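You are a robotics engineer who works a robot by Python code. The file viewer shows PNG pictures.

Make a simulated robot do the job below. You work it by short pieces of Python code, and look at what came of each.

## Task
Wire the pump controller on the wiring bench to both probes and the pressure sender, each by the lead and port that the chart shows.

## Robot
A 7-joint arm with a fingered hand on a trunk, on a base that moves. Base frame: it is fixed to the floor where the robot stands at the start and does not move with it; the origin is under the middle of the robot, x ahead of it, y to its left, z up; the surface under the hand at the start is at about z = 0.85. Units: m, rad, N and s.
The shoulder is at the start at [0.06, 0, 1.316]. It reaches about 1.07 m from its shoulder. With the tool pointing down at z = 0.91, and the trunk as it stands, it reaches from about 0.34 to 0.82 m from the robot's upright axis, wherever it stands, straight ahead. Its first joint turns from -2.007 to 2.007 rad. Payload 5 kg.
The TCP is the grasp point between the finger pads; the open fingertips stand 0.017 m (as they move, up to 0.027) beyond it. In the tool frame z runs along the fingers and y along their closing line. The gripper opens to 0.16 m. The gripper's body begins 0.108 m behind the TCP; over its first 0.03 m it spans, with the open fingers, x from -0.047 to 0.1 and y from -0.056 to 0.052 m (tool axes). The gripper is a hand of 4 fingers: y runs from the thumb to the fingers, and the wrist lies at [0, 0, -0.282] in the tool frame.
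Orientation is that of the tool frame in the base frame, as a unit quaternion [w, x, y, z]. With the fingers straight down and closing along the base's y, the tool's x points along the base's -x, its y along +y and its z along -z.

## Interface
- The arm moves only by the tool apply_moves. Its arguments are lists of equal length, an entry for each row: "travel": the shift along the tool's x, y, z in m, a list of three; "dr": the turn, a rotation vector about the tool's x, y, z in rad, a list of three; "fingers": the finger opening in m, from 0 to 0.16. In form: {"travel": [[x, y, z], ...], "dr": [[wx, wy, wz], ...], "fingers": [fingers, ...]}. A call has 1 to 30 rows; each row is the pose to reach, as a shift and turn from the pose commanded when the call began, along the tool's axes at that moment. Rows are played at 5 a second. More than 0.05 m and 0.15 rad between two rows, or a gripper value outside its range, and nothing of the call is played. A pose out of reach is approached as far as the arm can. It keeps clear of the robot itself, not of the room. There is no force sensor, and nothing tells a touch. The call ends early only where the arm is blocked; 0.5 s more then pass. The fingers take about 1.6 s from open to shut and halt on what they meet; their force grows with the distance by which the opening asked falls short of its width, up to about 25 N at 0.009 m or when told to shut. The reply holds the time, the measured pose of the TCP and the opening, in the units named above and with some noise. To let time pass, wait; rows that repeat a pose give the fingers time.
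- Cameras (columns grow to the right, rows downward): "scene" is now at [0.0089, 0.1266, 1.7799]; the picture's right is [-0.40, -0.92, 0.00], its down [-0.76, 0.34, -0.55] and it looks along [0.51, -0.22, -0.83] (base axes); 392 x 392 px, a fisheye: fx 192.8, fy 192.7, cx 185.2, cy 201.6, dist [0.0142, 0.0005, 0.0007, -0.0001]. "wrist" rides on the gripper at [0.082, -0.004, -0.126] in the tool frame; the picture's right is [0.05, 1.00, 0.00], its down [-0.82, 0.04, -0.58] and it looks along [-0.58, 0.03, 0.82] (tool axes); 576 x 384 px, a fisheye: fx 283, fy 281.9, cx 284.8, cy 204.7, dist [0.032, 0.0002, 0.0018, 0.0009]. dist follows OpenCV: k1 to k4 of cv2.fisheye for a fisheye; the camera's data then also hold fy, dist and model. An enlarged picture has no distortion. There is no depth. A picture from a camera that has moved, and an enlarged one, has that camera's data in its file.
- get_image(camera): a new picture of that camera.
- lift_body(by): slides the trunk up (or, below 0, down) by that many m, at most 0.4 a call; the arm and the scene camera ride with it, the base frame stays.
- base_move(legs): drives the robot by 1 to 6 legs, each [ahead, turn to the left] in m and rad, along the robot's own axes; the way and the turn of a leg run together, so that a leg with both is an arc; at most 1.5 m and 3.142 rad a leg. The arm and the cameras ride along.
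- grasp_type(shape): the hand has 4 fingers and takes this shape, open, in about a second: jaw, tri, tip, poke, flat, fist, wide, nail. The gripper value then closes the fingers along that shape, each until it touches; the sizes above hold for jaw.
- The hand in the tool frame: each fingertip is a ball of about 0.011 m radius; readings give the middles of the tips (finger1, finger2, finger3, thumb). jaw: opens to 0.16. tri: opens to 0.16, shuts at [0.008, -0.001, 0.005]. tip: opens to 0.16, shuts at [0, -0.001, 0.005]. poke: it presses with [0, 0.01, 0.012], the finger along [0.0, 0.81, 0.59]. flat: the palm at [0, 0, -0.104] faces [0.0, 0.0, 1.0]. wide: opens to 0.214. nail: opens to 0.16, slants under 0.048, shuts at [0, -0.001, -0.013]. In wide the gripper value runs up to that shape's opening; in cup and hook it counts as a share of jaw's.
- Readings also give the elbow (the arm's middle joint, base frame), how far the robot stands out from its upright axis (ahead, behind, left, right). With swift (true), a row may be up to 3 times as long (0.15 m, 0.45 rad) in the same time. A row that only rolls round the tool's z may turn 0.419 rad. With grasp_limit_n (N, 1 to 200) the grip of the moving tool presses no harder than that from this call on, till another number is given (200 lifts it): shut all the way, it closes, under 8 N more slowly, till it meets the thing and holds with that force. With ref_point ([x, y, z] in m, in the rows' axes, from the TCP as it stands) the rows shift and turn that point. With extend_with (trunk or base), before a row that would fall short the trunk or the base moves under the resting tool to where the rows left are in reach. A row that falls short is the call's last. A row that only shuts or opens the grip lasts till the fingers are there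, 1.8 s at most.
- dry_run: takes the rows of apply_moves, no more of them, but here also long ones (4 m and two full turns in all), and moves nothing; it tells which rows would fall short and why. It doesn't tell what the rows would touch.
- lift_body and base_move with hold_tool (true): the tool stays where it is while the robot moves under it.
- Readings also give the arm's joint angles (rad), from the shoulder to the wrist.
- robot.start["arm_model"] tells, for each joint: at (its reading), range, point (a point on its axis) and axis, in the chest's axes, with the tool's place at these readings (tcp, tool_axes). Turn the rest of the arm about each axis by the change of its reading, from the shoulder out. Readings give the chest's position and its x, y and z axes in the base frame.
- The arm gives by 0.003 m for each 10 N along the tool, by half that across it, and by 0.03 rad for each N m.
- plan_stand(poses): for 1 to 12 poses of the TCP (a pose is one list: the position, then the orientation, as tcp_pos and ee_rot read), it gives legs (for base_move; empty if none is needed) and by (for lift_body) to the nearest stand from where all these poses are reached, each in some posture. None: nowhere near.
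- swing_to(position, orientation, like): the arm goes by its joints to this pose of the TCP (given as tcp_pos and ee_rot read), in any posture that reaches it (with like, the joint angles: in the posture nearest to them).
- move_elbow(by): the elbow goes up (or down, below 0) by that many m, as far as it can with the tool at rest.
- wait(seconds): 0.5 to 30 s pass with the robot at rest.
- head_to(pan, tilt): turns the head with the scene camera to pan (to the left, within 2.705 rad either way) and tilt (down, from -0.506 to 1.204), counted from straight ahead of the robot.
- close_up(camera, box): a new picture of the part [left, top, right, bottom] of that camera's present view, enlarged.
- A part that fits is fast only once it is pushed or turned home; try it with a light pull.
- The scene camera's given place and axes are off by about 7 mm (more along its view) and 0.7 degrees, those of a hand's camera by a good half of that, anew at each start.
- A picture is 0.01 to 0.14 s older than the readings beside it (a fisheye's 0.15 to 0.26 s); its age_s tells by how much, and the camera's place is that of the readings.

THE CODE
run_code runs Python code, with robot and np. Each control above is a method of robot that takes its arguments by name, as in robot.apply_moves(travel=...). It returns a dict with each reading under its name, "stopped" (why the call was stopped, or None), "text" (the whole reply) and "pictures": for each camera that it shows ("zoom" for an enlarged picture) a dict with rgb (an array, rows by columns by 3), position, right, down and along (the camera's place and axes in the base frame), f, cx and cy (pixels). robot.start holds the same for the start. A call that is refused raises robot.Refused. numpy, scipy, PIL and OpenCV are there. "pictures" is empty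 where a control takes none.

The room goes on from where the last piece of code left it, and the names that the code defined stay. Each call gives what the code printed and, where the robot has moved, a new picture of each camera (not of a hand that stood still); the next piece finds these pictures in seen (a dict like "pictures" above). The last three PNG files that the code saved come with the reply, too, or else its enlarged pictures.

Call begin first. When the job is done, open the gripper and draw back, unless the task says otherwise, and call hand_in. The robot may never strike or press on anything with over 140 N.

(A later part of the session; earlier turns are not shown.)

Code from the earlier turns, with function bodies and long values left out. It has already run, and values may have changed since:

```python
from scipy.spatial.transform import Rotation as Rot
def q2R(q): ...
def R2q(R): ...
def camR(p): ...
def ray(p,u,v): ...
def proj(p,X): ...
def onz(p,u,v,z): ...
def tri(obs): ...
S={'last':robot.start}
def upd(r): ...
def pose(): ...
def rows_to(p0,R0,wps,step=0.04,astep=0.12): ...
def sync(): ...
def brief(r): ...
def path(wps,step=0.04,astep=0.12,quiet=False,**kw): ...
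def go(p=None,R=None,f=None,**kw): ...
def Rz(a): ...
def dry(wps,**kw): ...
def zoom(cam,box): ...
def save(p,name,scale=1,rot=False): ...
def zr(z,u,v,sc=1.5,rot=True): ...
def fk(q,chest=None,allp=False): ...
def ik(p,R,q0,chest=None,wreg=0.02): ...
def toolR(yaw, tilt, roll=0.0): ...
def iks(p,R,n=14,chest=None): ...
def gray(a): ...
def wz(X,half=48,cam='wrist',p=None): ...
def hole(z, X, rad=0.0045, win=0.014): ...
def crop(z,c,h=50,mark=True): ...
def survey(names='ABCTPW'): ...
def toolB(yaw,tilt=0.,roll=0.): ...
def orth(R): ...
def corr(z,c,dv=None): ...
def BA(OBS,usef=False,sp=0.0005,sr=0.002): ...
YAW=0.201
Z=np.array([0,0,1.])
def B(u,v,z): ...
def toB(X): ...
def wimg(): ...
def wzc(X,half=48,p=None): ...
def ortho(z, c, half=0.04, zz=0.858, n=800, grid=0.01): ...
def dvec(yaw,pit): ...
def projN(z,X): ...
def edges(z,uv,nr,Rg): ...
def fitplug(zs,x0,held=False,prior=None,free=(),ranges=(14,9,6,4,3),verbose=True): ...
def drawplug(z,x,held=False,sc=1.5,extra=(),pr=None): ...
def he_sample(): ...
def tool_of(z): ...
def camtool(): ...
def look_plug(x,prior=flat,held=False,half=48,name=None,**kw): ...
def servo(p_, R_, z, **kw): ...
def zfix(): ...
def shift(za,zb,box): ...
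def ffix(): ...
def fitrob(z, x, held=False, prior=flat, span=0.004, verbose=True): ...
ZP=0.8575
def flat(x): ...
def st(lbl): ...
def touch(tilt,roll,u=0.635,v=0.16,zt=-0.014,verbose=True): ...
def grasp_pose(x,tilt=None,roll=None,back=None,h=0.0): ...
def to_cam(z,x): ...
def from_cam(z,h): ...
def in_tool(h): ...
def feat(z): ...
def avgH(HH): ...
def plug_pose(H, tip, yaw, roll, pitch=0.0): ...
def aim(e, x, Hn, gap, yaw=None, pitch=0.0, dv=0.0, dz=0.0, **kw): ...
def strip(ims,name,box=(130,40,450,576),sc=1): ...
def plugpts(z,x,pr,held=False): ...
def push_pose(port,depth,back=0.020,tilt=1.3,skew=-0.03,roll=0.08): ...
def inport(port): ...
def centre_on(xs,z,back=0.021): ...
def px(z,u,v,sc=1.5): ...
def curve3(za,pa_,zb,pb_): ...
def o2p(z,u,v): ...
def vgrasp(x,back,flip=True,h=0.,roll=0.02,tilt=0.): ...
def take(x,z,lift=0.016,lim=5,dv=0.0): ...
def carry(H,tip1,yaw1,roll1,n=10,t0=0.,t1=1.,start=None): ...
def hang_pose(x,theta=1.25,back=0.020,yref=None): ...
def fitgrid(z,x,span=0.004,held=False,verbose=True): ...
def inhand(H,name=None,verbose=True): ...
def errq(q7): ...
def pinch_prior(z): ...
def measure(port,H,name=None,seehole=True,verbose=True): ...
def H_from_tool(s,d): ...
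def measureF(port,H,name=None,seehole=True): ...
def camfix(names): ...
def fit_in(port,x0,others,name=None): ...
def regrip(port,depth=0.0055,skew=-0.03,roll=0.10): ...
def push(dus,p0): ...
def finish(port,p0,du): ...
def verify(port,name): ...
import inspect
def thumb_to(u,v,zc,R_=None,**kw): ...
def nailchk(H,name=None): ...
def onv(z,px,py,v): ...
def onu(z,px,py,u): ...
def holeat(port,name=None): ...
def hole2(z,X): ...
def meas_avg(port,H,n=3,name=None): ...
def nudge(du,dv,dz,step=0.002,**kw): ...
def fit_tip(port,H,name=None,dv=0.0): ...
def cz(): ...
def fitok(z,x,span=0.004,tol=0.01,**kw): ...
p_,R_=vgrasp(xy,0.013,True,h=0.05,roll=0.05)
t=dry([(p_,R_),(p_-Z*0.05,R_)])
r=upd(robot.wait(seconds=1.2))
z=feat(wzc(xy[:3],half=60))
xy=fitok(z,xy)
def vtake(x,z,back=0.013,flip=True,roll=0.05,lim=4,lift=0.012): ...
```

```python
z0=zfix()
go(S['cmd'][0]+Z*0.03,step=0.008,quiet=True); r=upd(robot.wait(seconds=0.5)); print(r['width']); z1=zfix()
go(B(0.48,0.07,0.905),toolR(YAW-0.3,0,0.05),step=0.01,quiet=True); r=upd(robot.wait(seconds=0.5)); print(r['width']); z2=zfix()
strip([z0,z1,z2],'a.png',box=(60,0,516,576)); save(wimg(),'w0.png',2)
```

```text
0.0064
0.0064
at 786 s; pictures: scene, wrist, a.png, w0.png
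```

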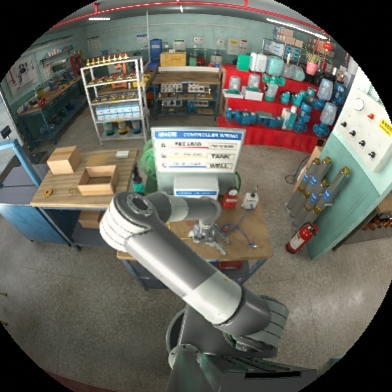

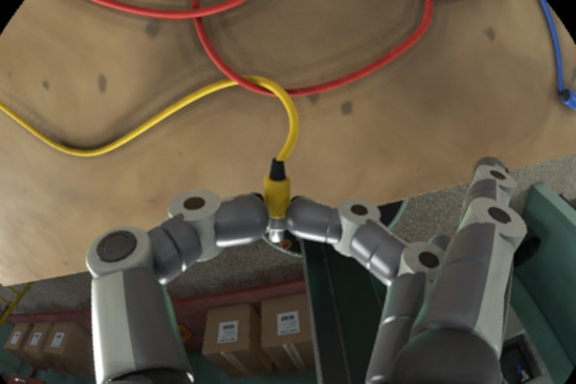

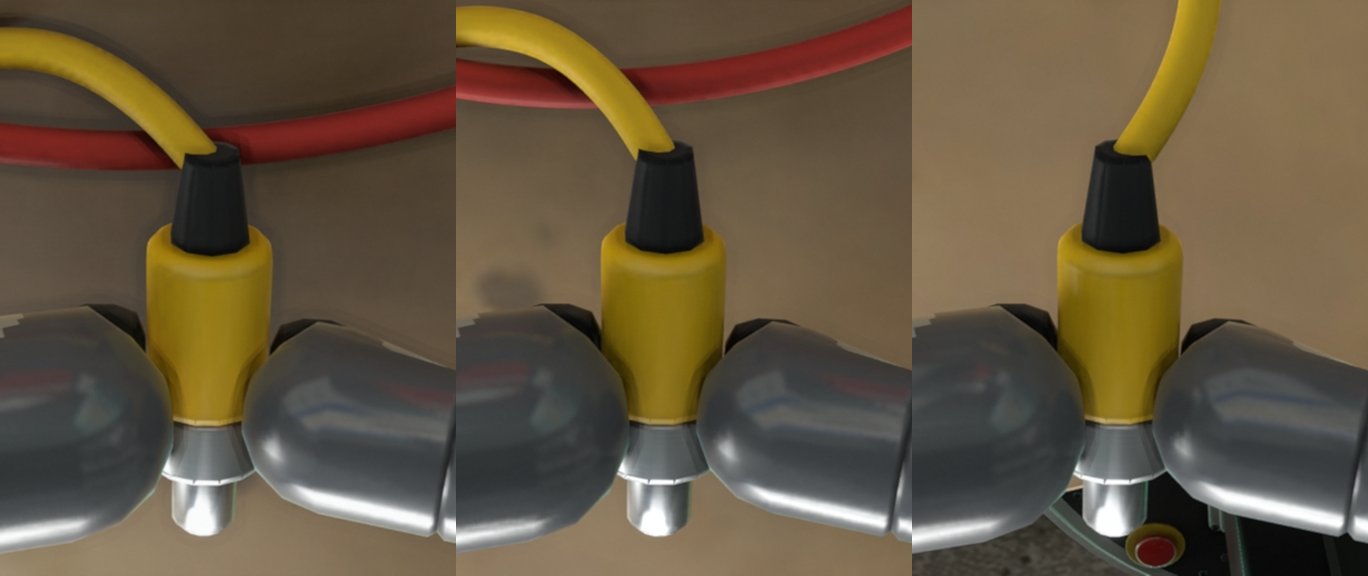

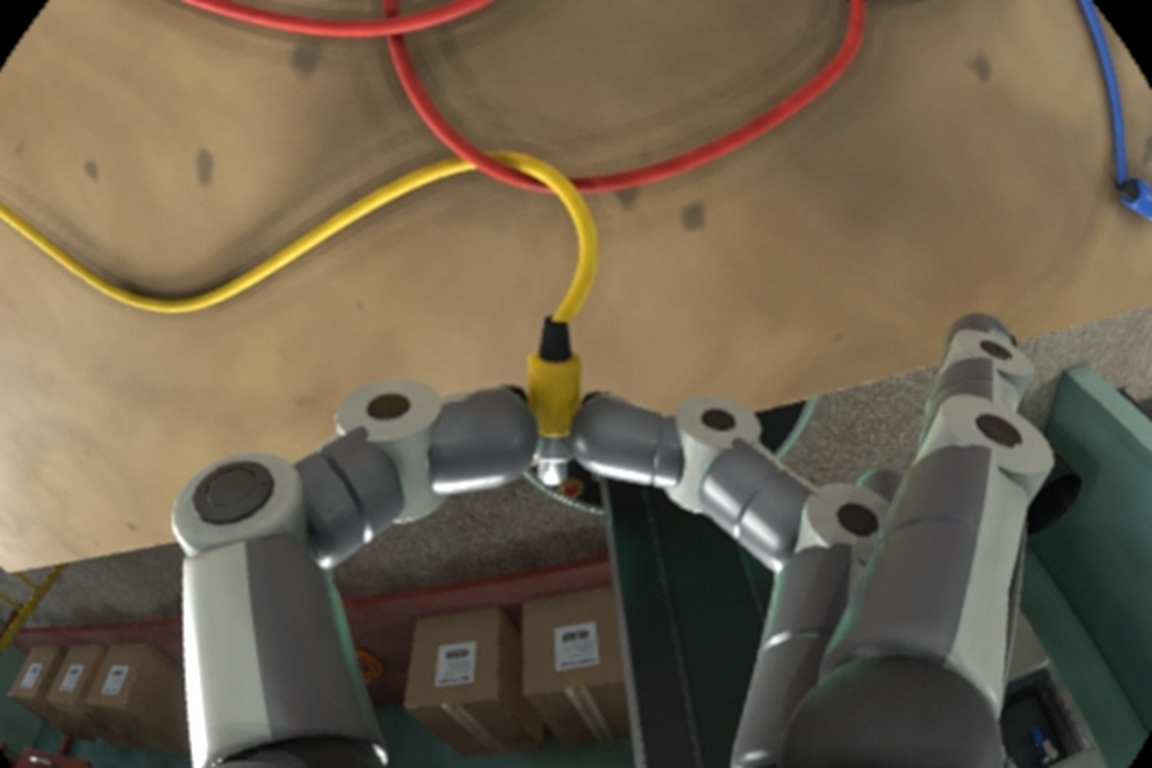

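```python
Rv=toolR(YAW-0.3,0,0.05)
wp=[(B(0.42,0.12,0.905),Rv),(B(0.365,0.17,0.89),Rv)]
t=dry(wp+[(B(0.35,0.19,0.80),Rv)]); print(t); assert 'every row' in t
path(wp,step=0.01); r=upd(robot.wait(seconds=0.5)); print(r['width'],r['joint angles'],toB(np.array(r['elbow'])))
save(wimg(),'w0.png',2); save(zoom('scene',[120,170,280,330]),'s.png',1.8)
```

```text
every row is in reach
fingertips at the last pose, as now bent (base frame): [[0.323, 0.138, 0.813], [0.304, 0.244, 0.811], [0.264, 0.151, 0.809], [0.307, 0.274, 0.813]]
t 789.4 pos [0.3238 0.2398 0.8892] err(mm) [ 0.1  0.4 -0.8] rot err [ 0.004 -0.003 -0.003] w 0.0055 stopped None
0.0055 [-1.637, 1.079, -0.911, 2.316, 1.304, 0.873, 0.97] [0.1365 0.3343 1.4544]
at 790 s; pictures: scene, wrist, w0.png, s.png
```

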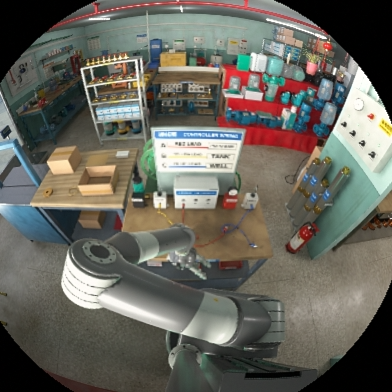

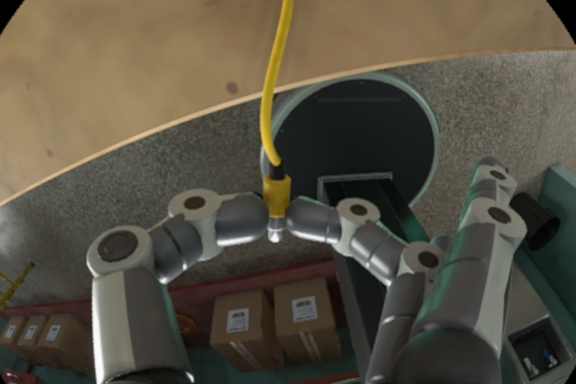

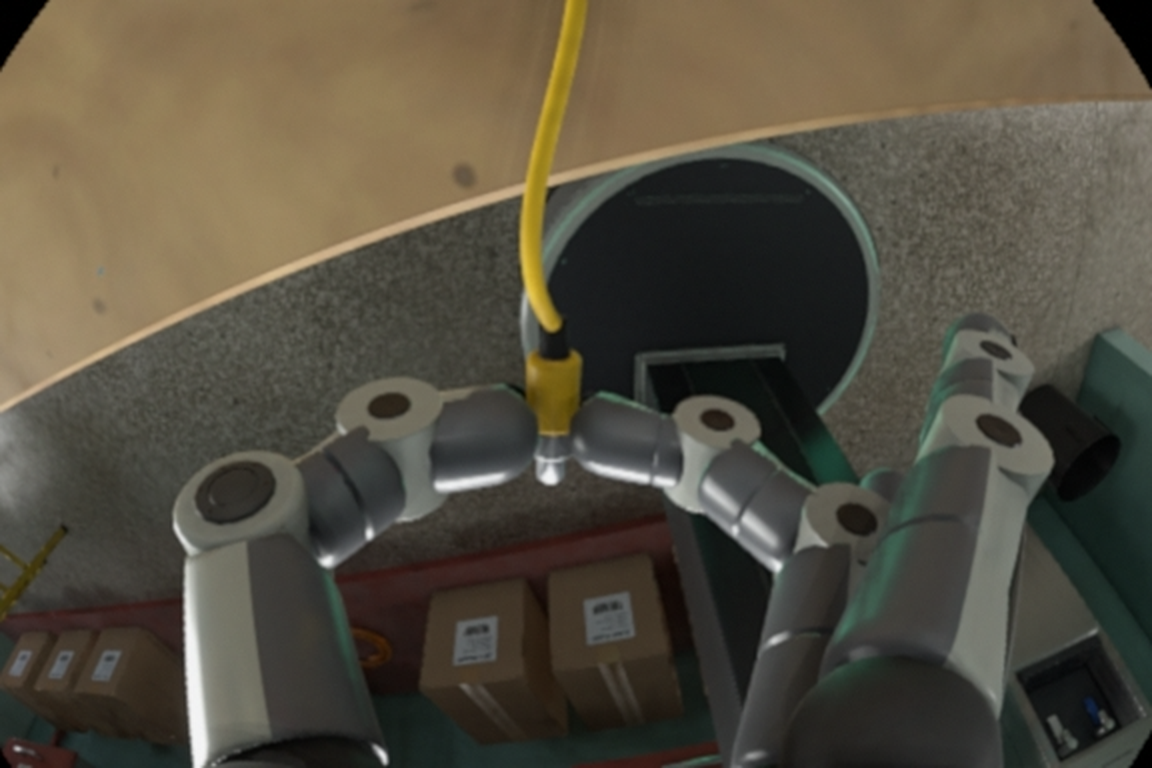

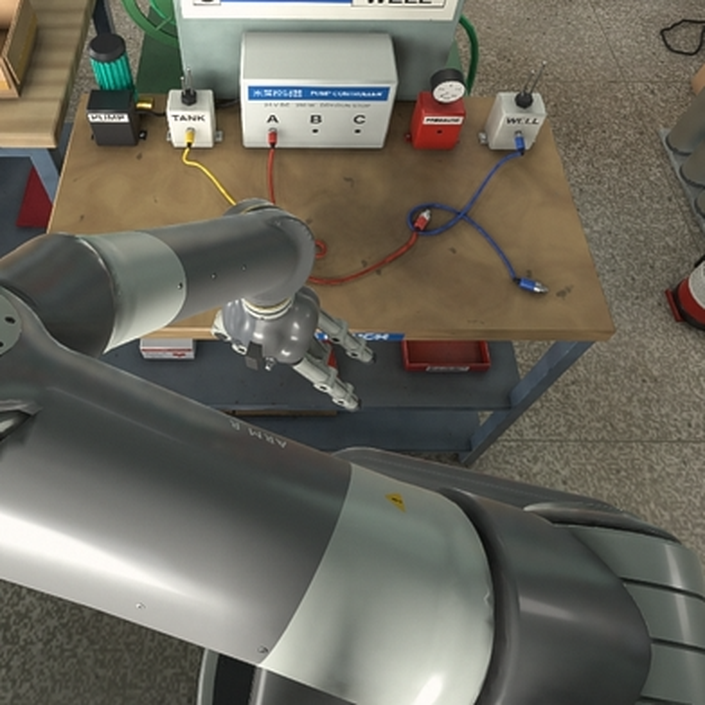

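```python
Rv2=toolR(YAW-0.1,0.55,0.05)
wp=[(B(0.375,0.19,0.875),Rv2)]
t=dry(wp); print(t); assert 'every row' in t
path(wp,step=0.01,astep=0.06); r=upd(robot.wait(seconds=0.5)); print(r['width'],r['joint angles'],toB(np.array(r['elbow'])))
save(wimg(),'w0.png',2); save(zoom('scene',[140,180,260,300]),'s.png',2)
```

```text
every row is in reach
fingertips at the last pose, as now bent (base frame): [[0.363, 0.149, 0.902], [0.325, 0.248, 0.885], [0.313, 0.147, 0.868], [0.321, 0.279, 0.885]]
t 793.5 pos [0.3294 0.2606 0.8743] err(mm) [-0.1 -0.4 -0.7] rot err [-0.004  0.003  0.   ] w 0.0053 stopped None
0.0053 [-1.077, 0.874, 0.045, 2.461, 1.098, -0.798, 1.927] [0.2615 0.2364 1.5083]
at 794 s; pictures: scene, wrist, w0.png, s.png
```

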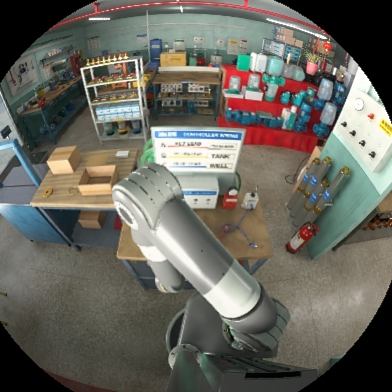

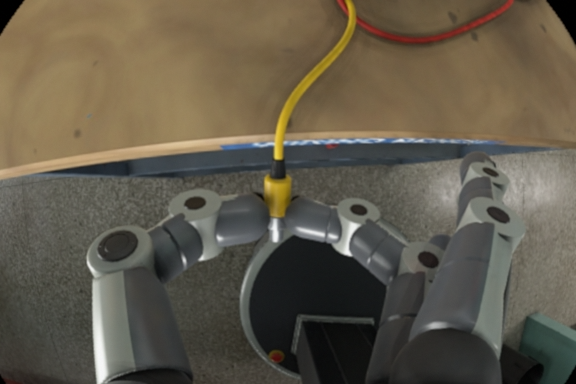

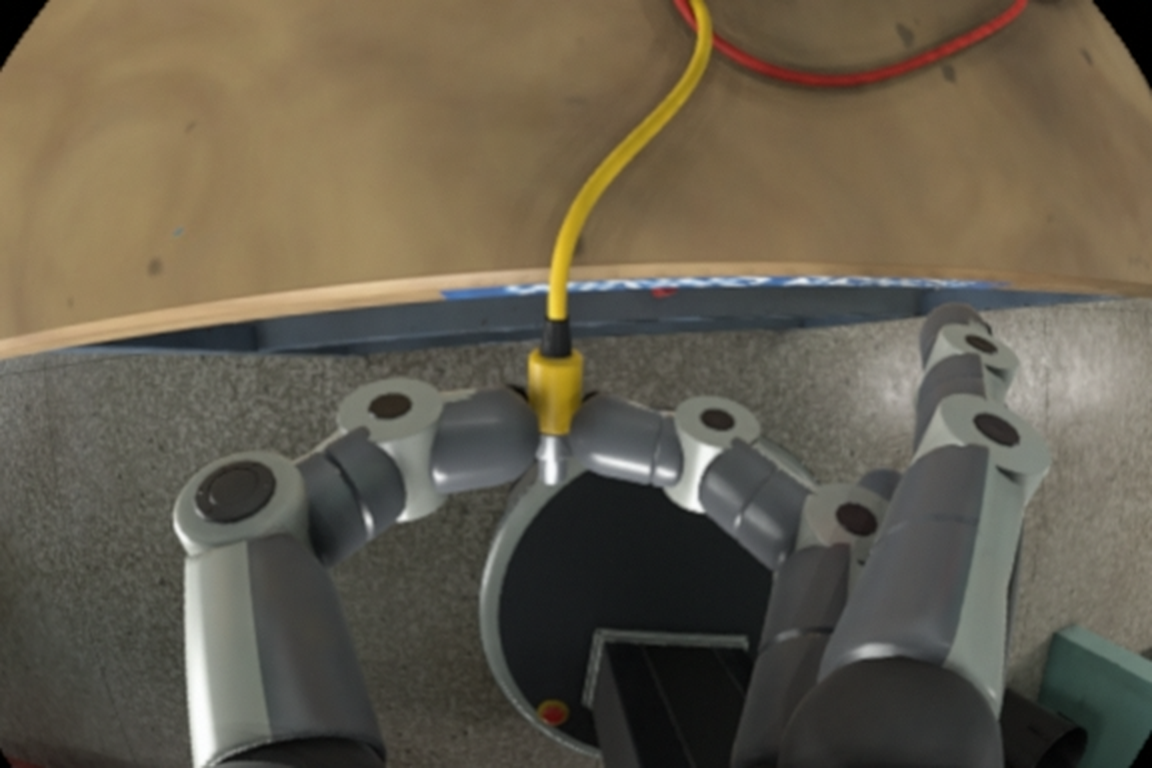

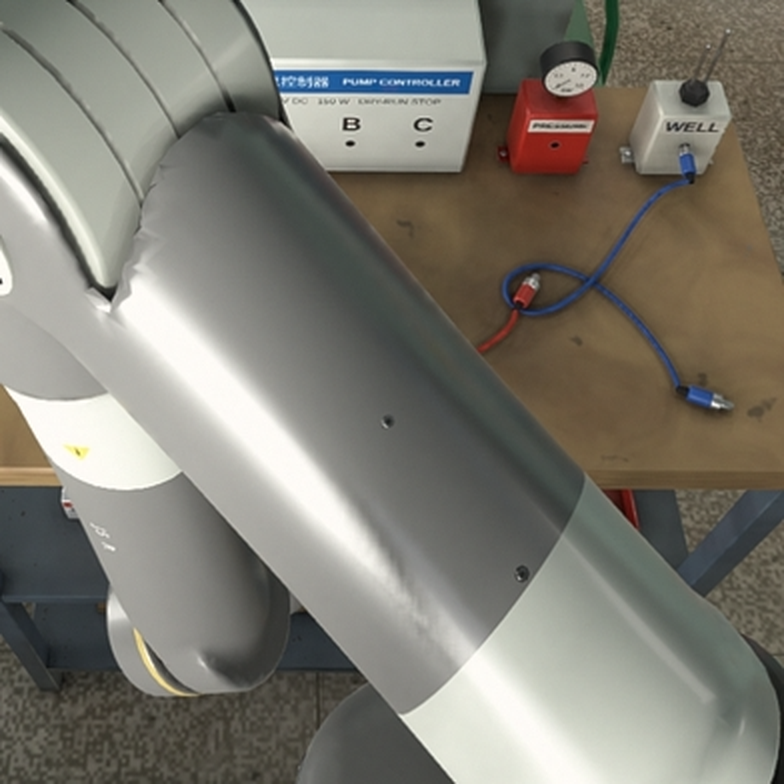

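```python
Rv2=toolR(YAW-0.1,0.65,0.05)
wp=[(B(0.372,0.20,0.82),Rv2),(B(0.378,0.205,0.775),Rv2)]
t=dry(wp); print(t); assert 'every row' in t
path(wp,step=0.008,astep=0.06); r=upd(robot.wait(seconds=0.5)); print(r['width'],r['joint angles'],toB(np.array(r['elbow'])))
save(wimg(),'w0.png',2)
```

```text
every row is in reach
fingertips at the last pose, as now bent (base frame): [[0.362, 0.17, 0.801], [0.324, 0.263, 0.784], [0.314, 0.165, 0.765], [0.319, 0.293, 0.785]]
t 797.1 pos [0.3299 0.2747 0.7763] err(mm) [ 0.4 -1.6  1.3] rot err [-0.     0.    -0.002] w 0.0053 stopped None
0.0053 [-1.161, 1.23, 0.045, 2.244, 1.143, -1.018, 2.138] [0.2757 0.3004 1.3856]
at 798 s; pictures: scene, wrist, w0.png
```

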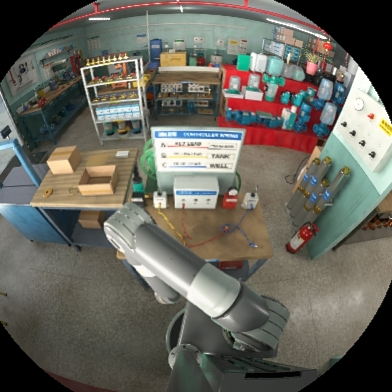

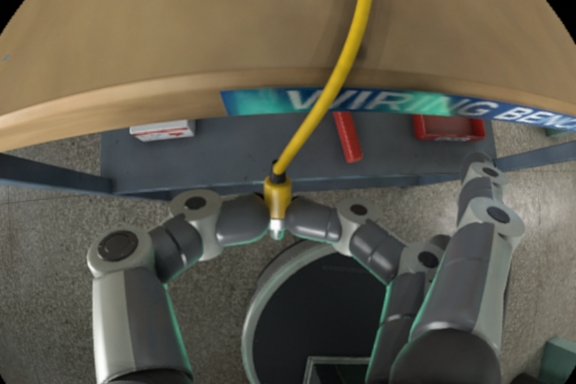

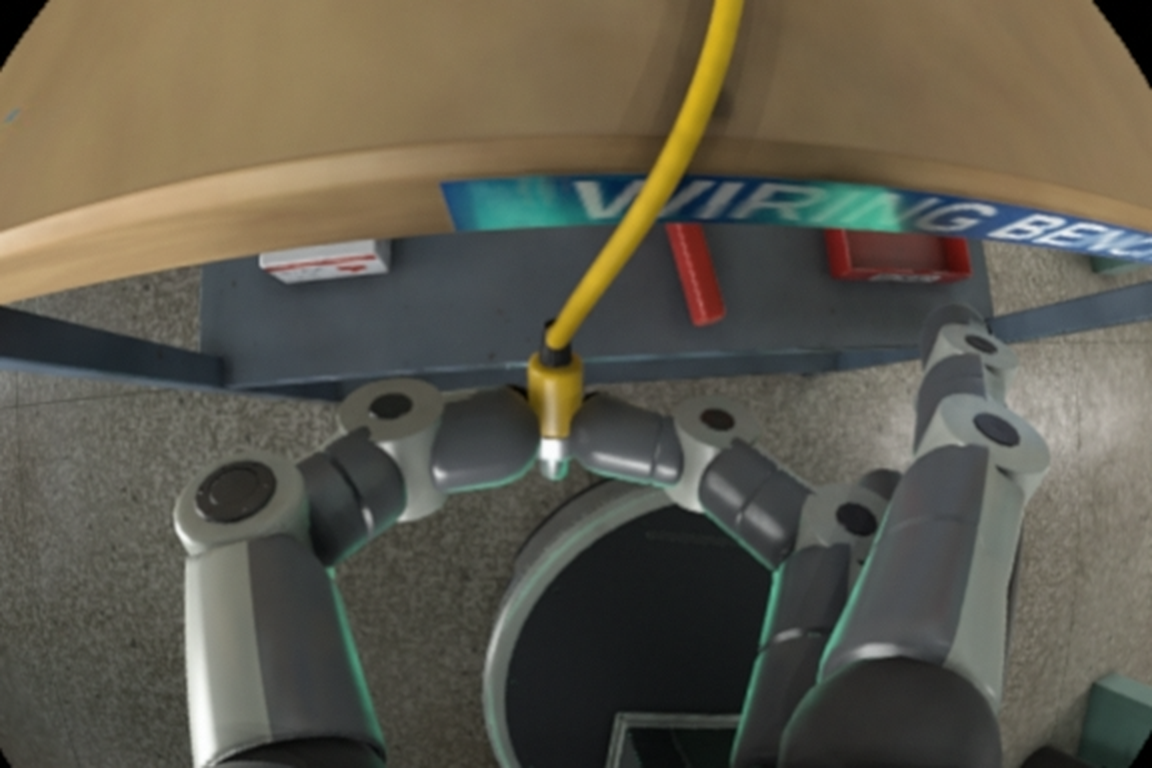

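```python
go(B(0.383,0.19,0.772),step=0.006,quiet=True)
go(f=0.05,grasp_limit_n=200,quiet=True); upd(robot.wait(seconds=1.0)); za=wimg()
wp=[(B(0.35,0.19,0.80),toolR(YAW-0.1,0.65,0.05))]
t=dry(wp); print(t); assert 'every row' in t
path(wp,step=0.01); r=upd(robot.wait(seconds=2.0)); zb=wimg()
save(np.vstack([za['rgb'],zb['rgb']]),'w0.png',1.6); save(zoom('scene',[140,180,260,300]),'s.png',2)
```

```text
every row is in reach
fingertips at the last pose, as now bent (base frame): [[0.332, 0.135, 0.836], [0.303, 0.221, 0.809], [0.285, 0.128, 0.8], [0.294, 0.293, 0.807]]
t 803.3 pos [0.3067 0.2552 0.799 ] err(mm) [ 1.7 -0.9 -1. ] rot err [ 0.001 -0.002  0.001] w 0.05 stopped None
at 806 s; pictures: scene, wrist, w0.png, s.png
```

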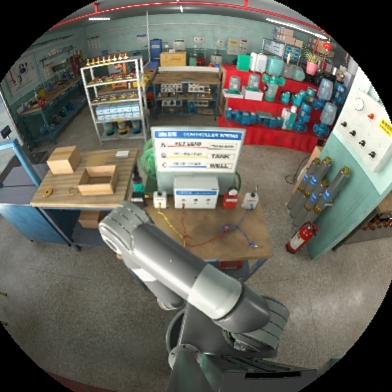

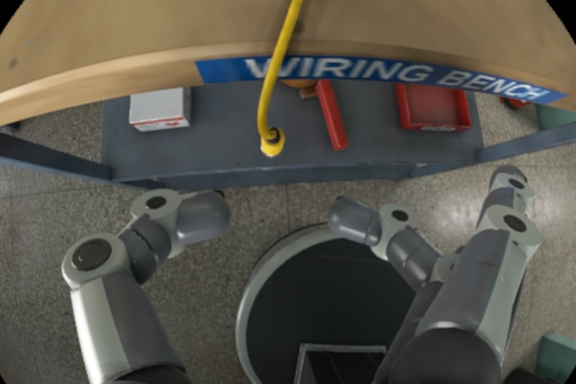

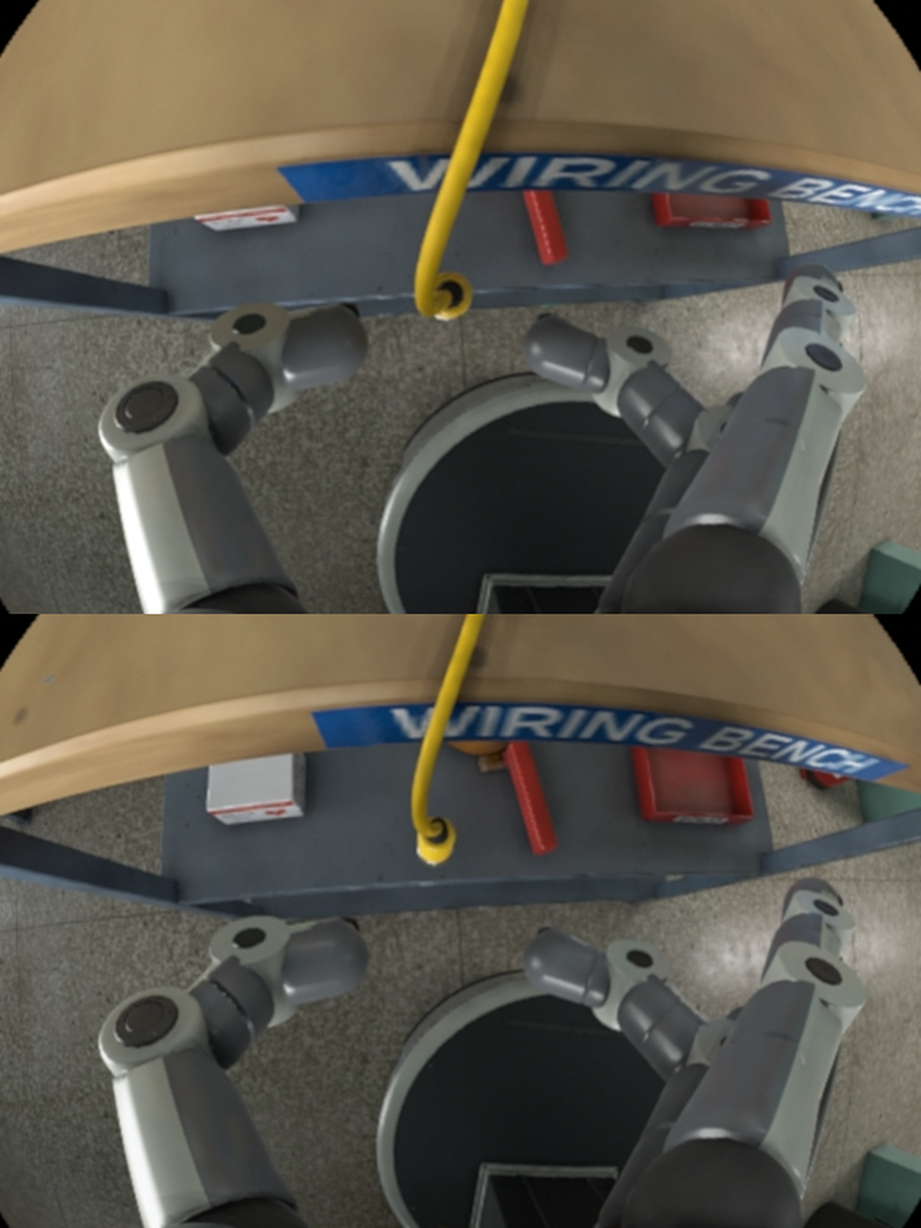

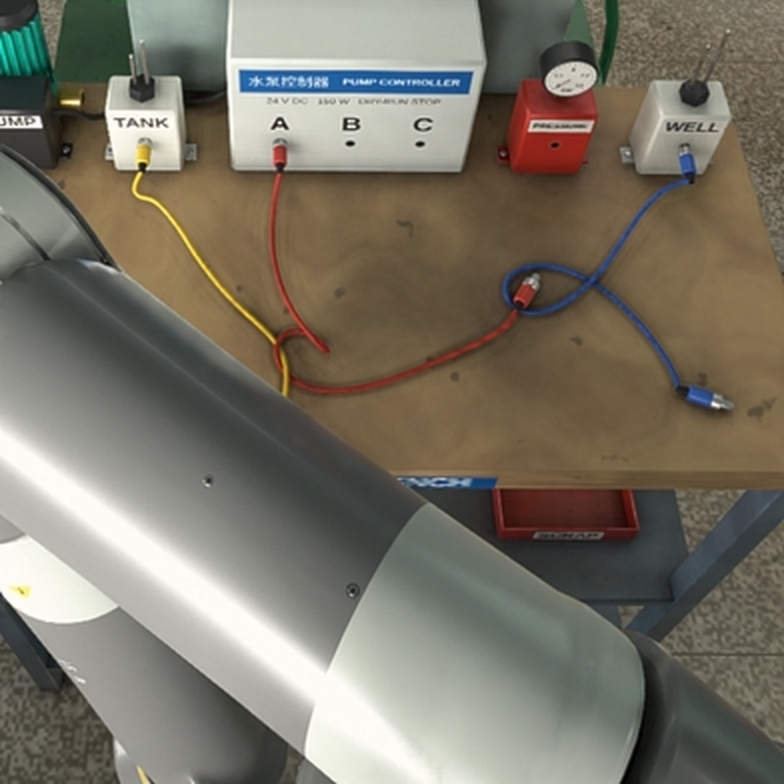

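```python
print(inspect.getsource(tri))
def tri2(obs):
    A=np.zeros((3,3)); b=np.zeros(3)
    for z,(a,c) in obs:
        d=ray(z,a,c); d=d/np.linalg.norm(d); M=np.eye(3)-np.outer(d,d); A+=M; b+=M@z['position']
    return np.linalg.solve(A,b)
Xr=tri2([(za,(450/1.6,296/1.6)),(zb,(436/1.6,(838-614.4)/1.6))]); print(toB(Xr))
R1=toolR(YAW,0.3,0.0); P1=B(0.35,0.21,0.95)
wp=[(B(0.345,0.20,0.87),toolR(YAW-0.05,0.45,0.0)),(P1,R1)]
spin=[(P1,R1@Rot.from_rotvec([0,0,-a]).as_matrix()) for a in (0.8,1.6,2.4,np.pi)]
t=dry(wp+spin); print(t); assert 'every row' in t
path(wp,step=0.03); r=upd(robot.grasp_type(shape='tip')); S['f']=0.16
path([(p,R,0.06) for p,R in spin],astep=0.14); r=upd(robot.wait(seconds=0.6)); print(r['joint angles'],r['width']); print(np.round(S['cmd'][1]-toolB(YAW,0.3),3))
save(wimg(),'w0.png',2)
```

```text
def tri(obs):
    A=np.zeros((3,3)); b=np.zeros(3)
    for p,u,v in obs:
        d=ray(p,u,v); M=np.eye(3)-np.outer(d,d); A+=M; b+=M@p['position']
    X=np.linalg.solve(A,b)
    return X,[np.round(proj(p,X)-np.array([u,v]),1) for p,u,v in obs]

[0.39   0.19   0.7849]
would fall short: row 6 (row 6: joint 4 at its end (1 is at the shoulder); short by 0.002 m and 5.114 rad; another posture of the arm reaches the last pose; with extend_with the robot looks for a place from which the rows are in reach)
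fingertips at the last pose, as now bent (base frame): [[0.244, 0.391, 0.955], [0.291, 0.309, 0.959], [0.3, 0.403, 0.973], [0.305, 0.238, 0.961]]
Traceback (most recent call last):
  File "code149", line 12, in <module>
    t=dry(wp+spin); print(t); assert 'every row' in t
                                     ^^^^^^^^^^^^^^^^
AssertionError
at 806 s; pictures: scene, wrist
```

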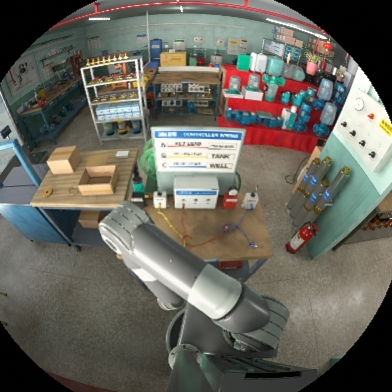

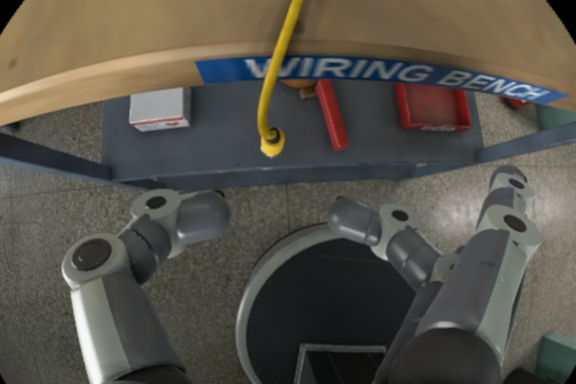

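```python
t=dry(wp+spin[:2]); print(t); assert 'every row' in t
path(wp,step=0.03); r=upd(robot.grasp_type(shape='tip')); S['f']=0.16
path([(p,R,0.06) for p,R in spin[:2]],astep=0.14)
t=dry(spin[2:]); print(t); assert 'every row' in t
path([(p,R,0.06) for p,R in spin[2:]],astep=0.14)
r=upd(robot.wait(seconds=0.6)); print(r['joint angles'],r['width']); print(np.round(S['cmd'][1]-toolB(YAW,0.3),3))
save(wimg(),'w0.png',2)
```

```text
every row is in reach
fingertips at the last pose, as now bent (base frame): [[0.406, 0.331, 1.001], [0.331, 0.283, 0.97], [0.42, 0.273, 1.001], [0.262, 0.267, 0.95]]
t 807.3 pos [0.3028 0.2753 0.9495] err(mm) [ 1.8 -0.3 -0.5] rot err [-0.     0.001  0.002] w 0.05 stopped None
t 811.1 pos [0.3014 0.2749 0.9517] err(mm) [ 0.4 -0.7  1.7] rot err [-0.004  0.003  0.007] w 0.0593 stopped None
every row is in reach
fingertips at the last pose, as now bent (base frame): [[0.244, 0.391, 0.955], [0.295, 0.315, 0.944], [0.3, 0.402, 0.973], [0.311, 0.235, 0.946]]
t 814.0 pos [0.3012 0.2753 0.9515] err(mm) [ 0.2 -0.3  1.5] rot err [ 0.    -0.001 -0.002] w 0.0595 stopped None
[-1.51, 0.593, -0.501, 2.524, -0.312, -0.129, -0.281] 0.0595
[[-0. -0.  0.]
 [-0.  0.  0.]
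 [ 0.  0. -0.]]
at 815 s; pictures: scene, wrist, w0.png
```

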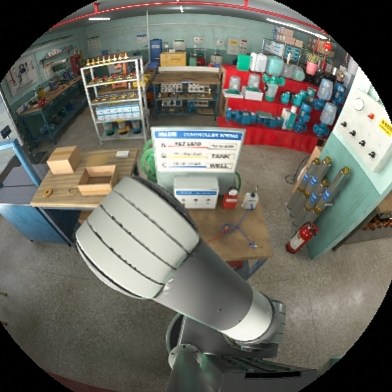

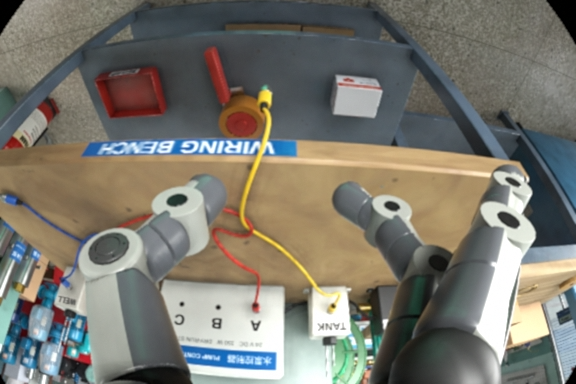

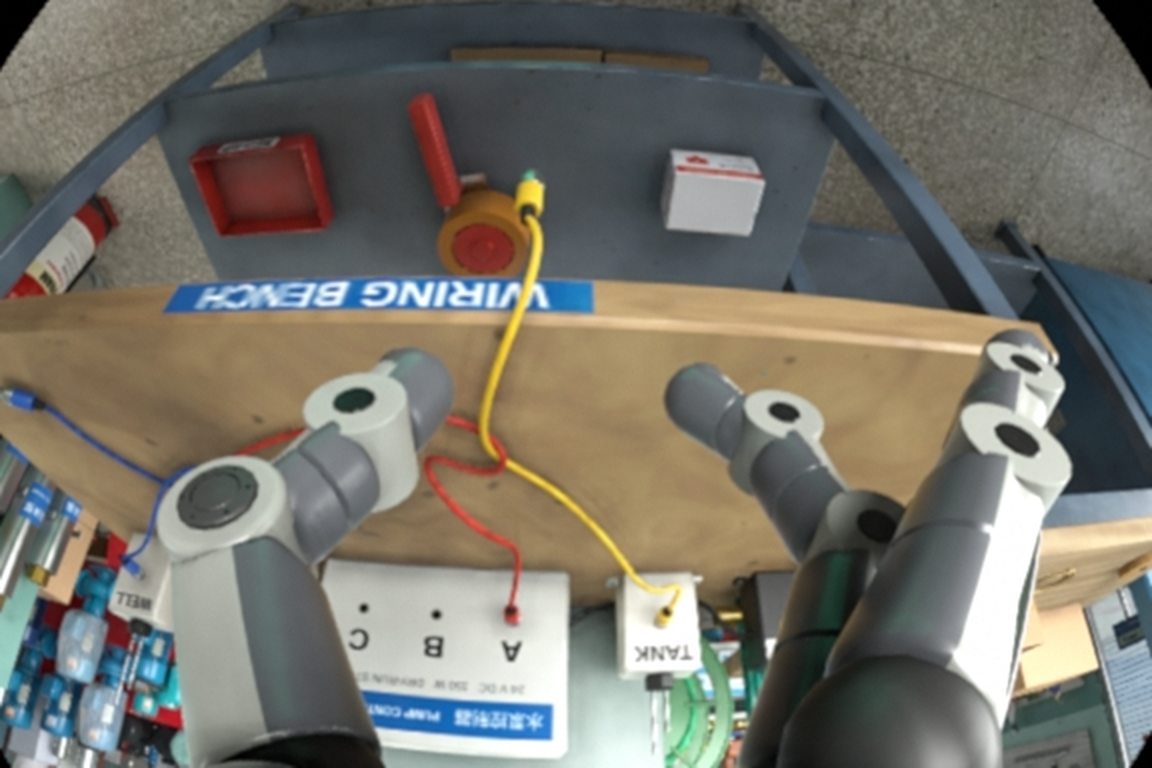

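```python
zc=wimg(); Xr,res=tri([(za,450/1.6,296/1.6),(zb,436/1.6,(838-614.4)/1.6),(zc,530/2,206/2)]); print(toB(Xr),res)
xh=np.r_[Xr-Z*0.028,YAW,-np.pi/2+0.01]
YR=B(-np.sin(0.25),np.cos(0.25),0)
p_,R_,n_=hang_pose(xh,1.25,0.020,YR); print(toB(p_),toB(n_))
wp=[(p_+n_*0.045+Z*0.10,R_),(p_+n_*0.04+Z*0.01,R_)]
t=dry(wp+[(p_,R_)]); print(t); assert 'every row' in t
path([(p,R,0.05) for p,R in wp],step=0.02); r=upd(robot.wait(seconds=0.8)); print(r['joint angles'])
z=feat(wzc(xh[:3]+Z*0.012,half=60)); save(z,'a.png',1.5); save(wimg(),'w0.png',2); print(proj(z,xh[:3]))
```

```text
[0.3898 0.1909 0.786 ] [array([-3.7,  0.6]), array([ 0.2, -0.4]), array([-1.7, -0. ])]
[0.388  0.1905 0.7827] [-0.9689 -0.2474 -0.0097]
every row is in reach
fingertips at the last pose, as now bent (base frame): [[0.258, 0.362, 0.787], [0.327, 0.301, 0.777], [0.309, 0.386, 0.806], [0.362, 0.227, 0.779]]
t 817.7 pos [0.307  0.248  0.7912] err(mm) [ 0.8  1.3 -1.1] rot err [-0.004  0.005 -0.002] w 0.0486 stopped None
[-1.203, 1.103, -0.239, 2.405, 0.166, -0.71, -0.702]
[292.9327 223.8101]
at 818 s; pictures: scene, wrist, a.png, w0.png
```

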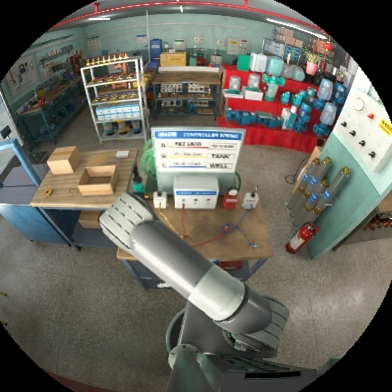

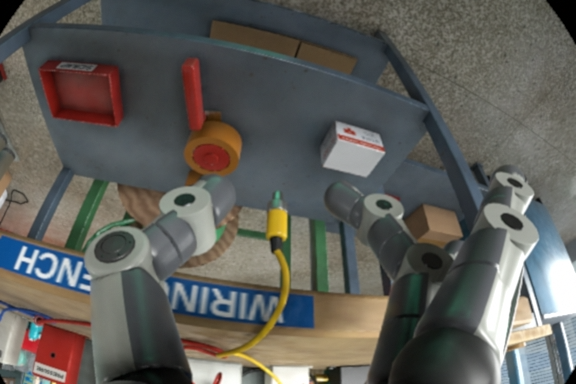

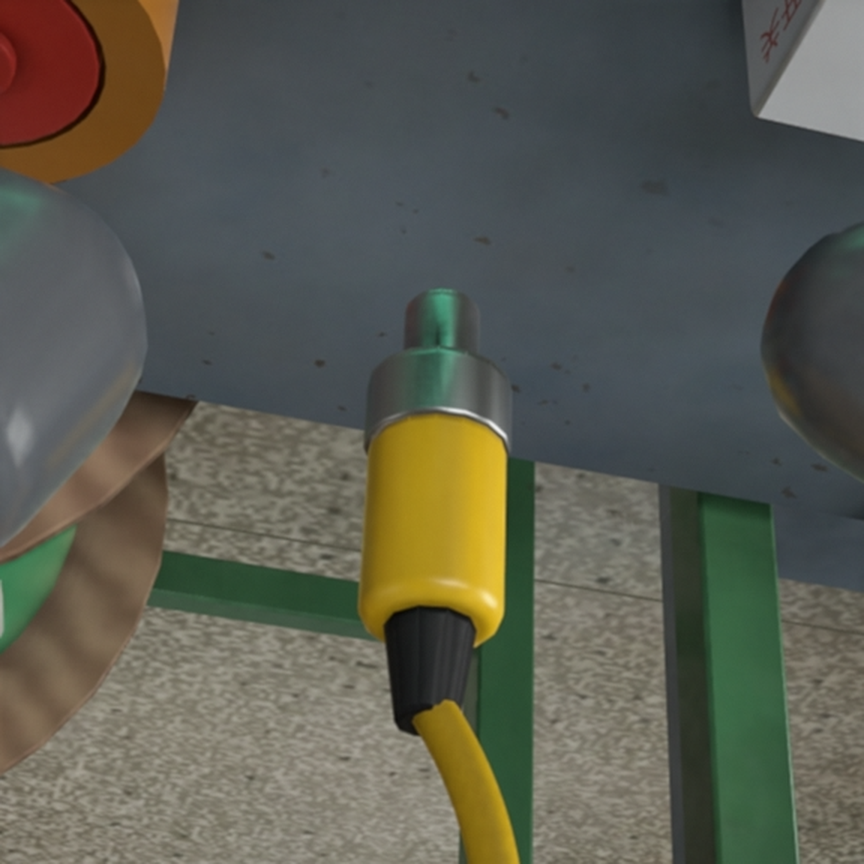

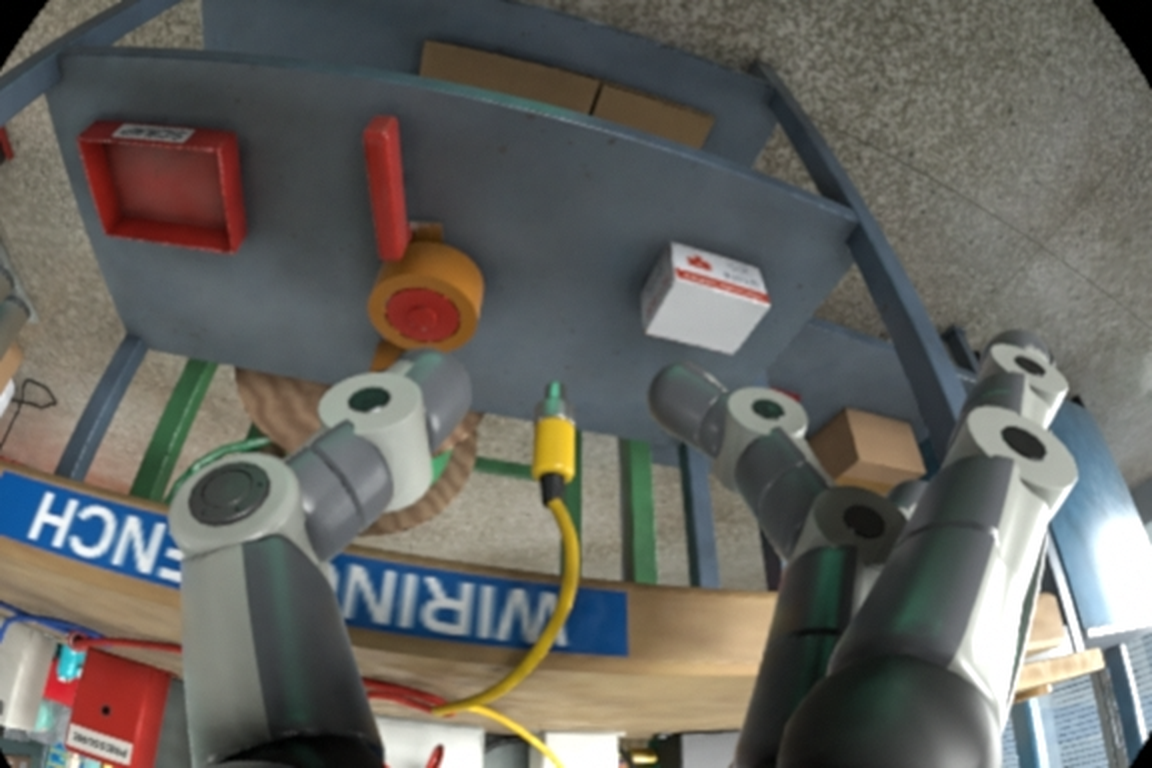

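```python
Xr,res=tri([(za,450/1.6,296/1.6),(zb,436/1.6,(838-614.4)/1.6),(zc,530/2,206/2),(z,431/1.5,625/1.5)]); print(toB(Xr),res)
xh=np.r_[Xr-Z*0.028,YAW,-np.pi/2+0.03]
xh=fitgrid(z,xh,span=0.006); print(toB(dvec(xh[3],xh[4]))); save(drawplug(z,xh,False),'a.png')
zA=z
```

```text
[0.3882 0.1912 0.7922] [array([-3.5,  2.8]), array([ 0.3, -0.4]), array([-1.8,  1.8]), array([ 2.7, -7.4])]
shoulder(uvz) [0.3892 0.1911 0.7652] yaw-bench 0.180 pitch -1.560 med res 0.50 n 80 sd [  0.5   0.2   0.4 182.8   6.8] {}
[ 0.0106  0.0019 -0.9999]
at 818 s; pictures: a.png
```

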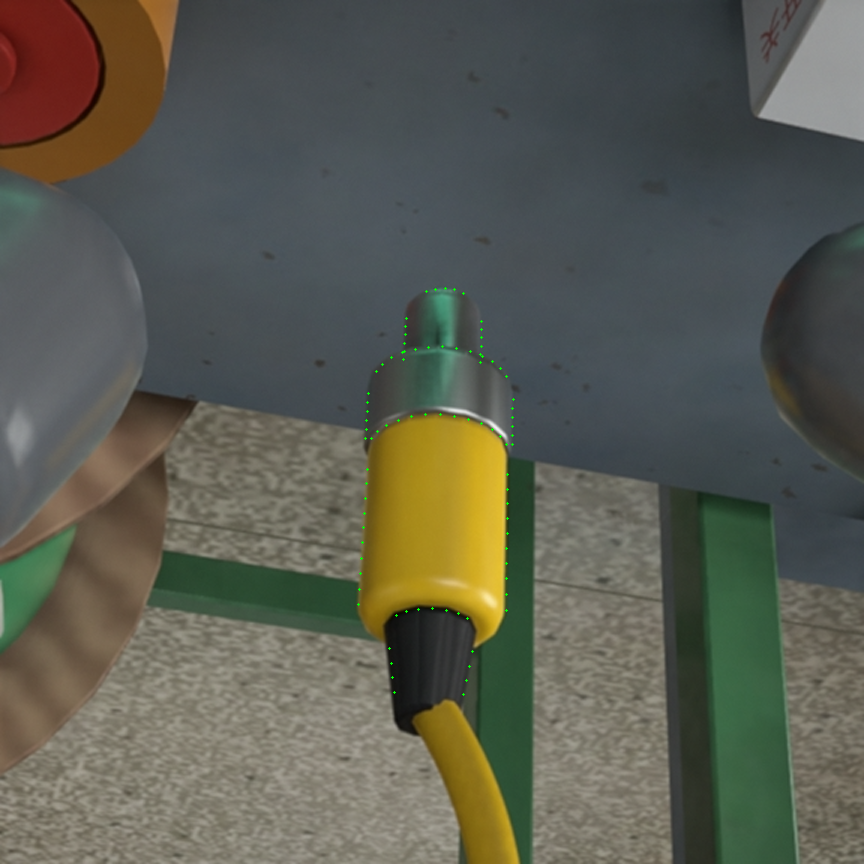

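```python
p_,R_,n_=hang_pose(xh,1.27,0.020,YR)
servo(p_+n_*0.012,R_,zA,step=0.008,f=0.04); r=upd(robot.wait(seconds=0.7))
zB=feat(zfix()); x1=fitgrid(zB,xh,span=0.003); x2=fitplug([zA,zB],x1,ranges=(10,6,4,3))
xh=x2; p_,R_,n_=hang_pose(xh,1.27,0.020,YR)
servo(p_,R_,zB,step=0.005,f=0.03); r=upd(robot.wait(seconds=0.7))
zC=feat(zfix()); x3=fitgrid(zC,xh,span=0.003); print('centre by this view',np.round(toB(centre_on(x3,zC,0.020))*1000,1),'by stereo',np.round(toB(centre_on(xh,zC,0.020))*1000,1))
save(drawplug(zC,x3,False),'a.png'); save(wimg(),'w0.png',2)
pt,Rt=tool_of(zC); print([np.round(toB(pt+Rt@np.array(ft)),4) for ft in r['fingertips']])
```

```text
t 819.6 pos [0.3306 0.2582 0.7891] err(mm) [ 0.6  1.  -0.4] rot err [ 0.001 -0.005 -0.002] w 0.0399 stopped None
shoulder(uvz) [0.389  0.1906 0.7638] yaw-bench 0.340 pitch -1.568 med res 0.26 n 83 sd [  0.3   0.2   0.3 599.3   5.4] {}
shoulder(uvz) [0.3839 0.1895 0.7693] yaw-bench 0.208 pitch -1.517 med res 0.69 n 125 sd [ 0.3  0.1  0.3 30.1  4.7] {}
t 821.2 pos [0.3372 0.2614 0.7933] err(mm) [ 1.4  1.2 -1. ] rot err [ 0.    -0.001 -0.005] w 0.026 stopped None
shoulder(uvz) [0.3901 0.1908 0.7645] yaw-bench 0.104 pitch -1.563 med res 0.44 n 81 sd [  0.3   0.2   0.4 238.4   5.4] {}
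centre by this view [ 6.4  2.  -5.6] by stereo [-0.7  0.5 -0.8]
[array([0.3195, 0.299 , 0.7967]), array([0.3783, 0.213 , 0.7891]), array([0.3753, 0.3118, 0.8169]), array([0.3896, 0.1629, 0.7918])]
at 823 s; pictures: scene, wrist, a.png, w0.png
```

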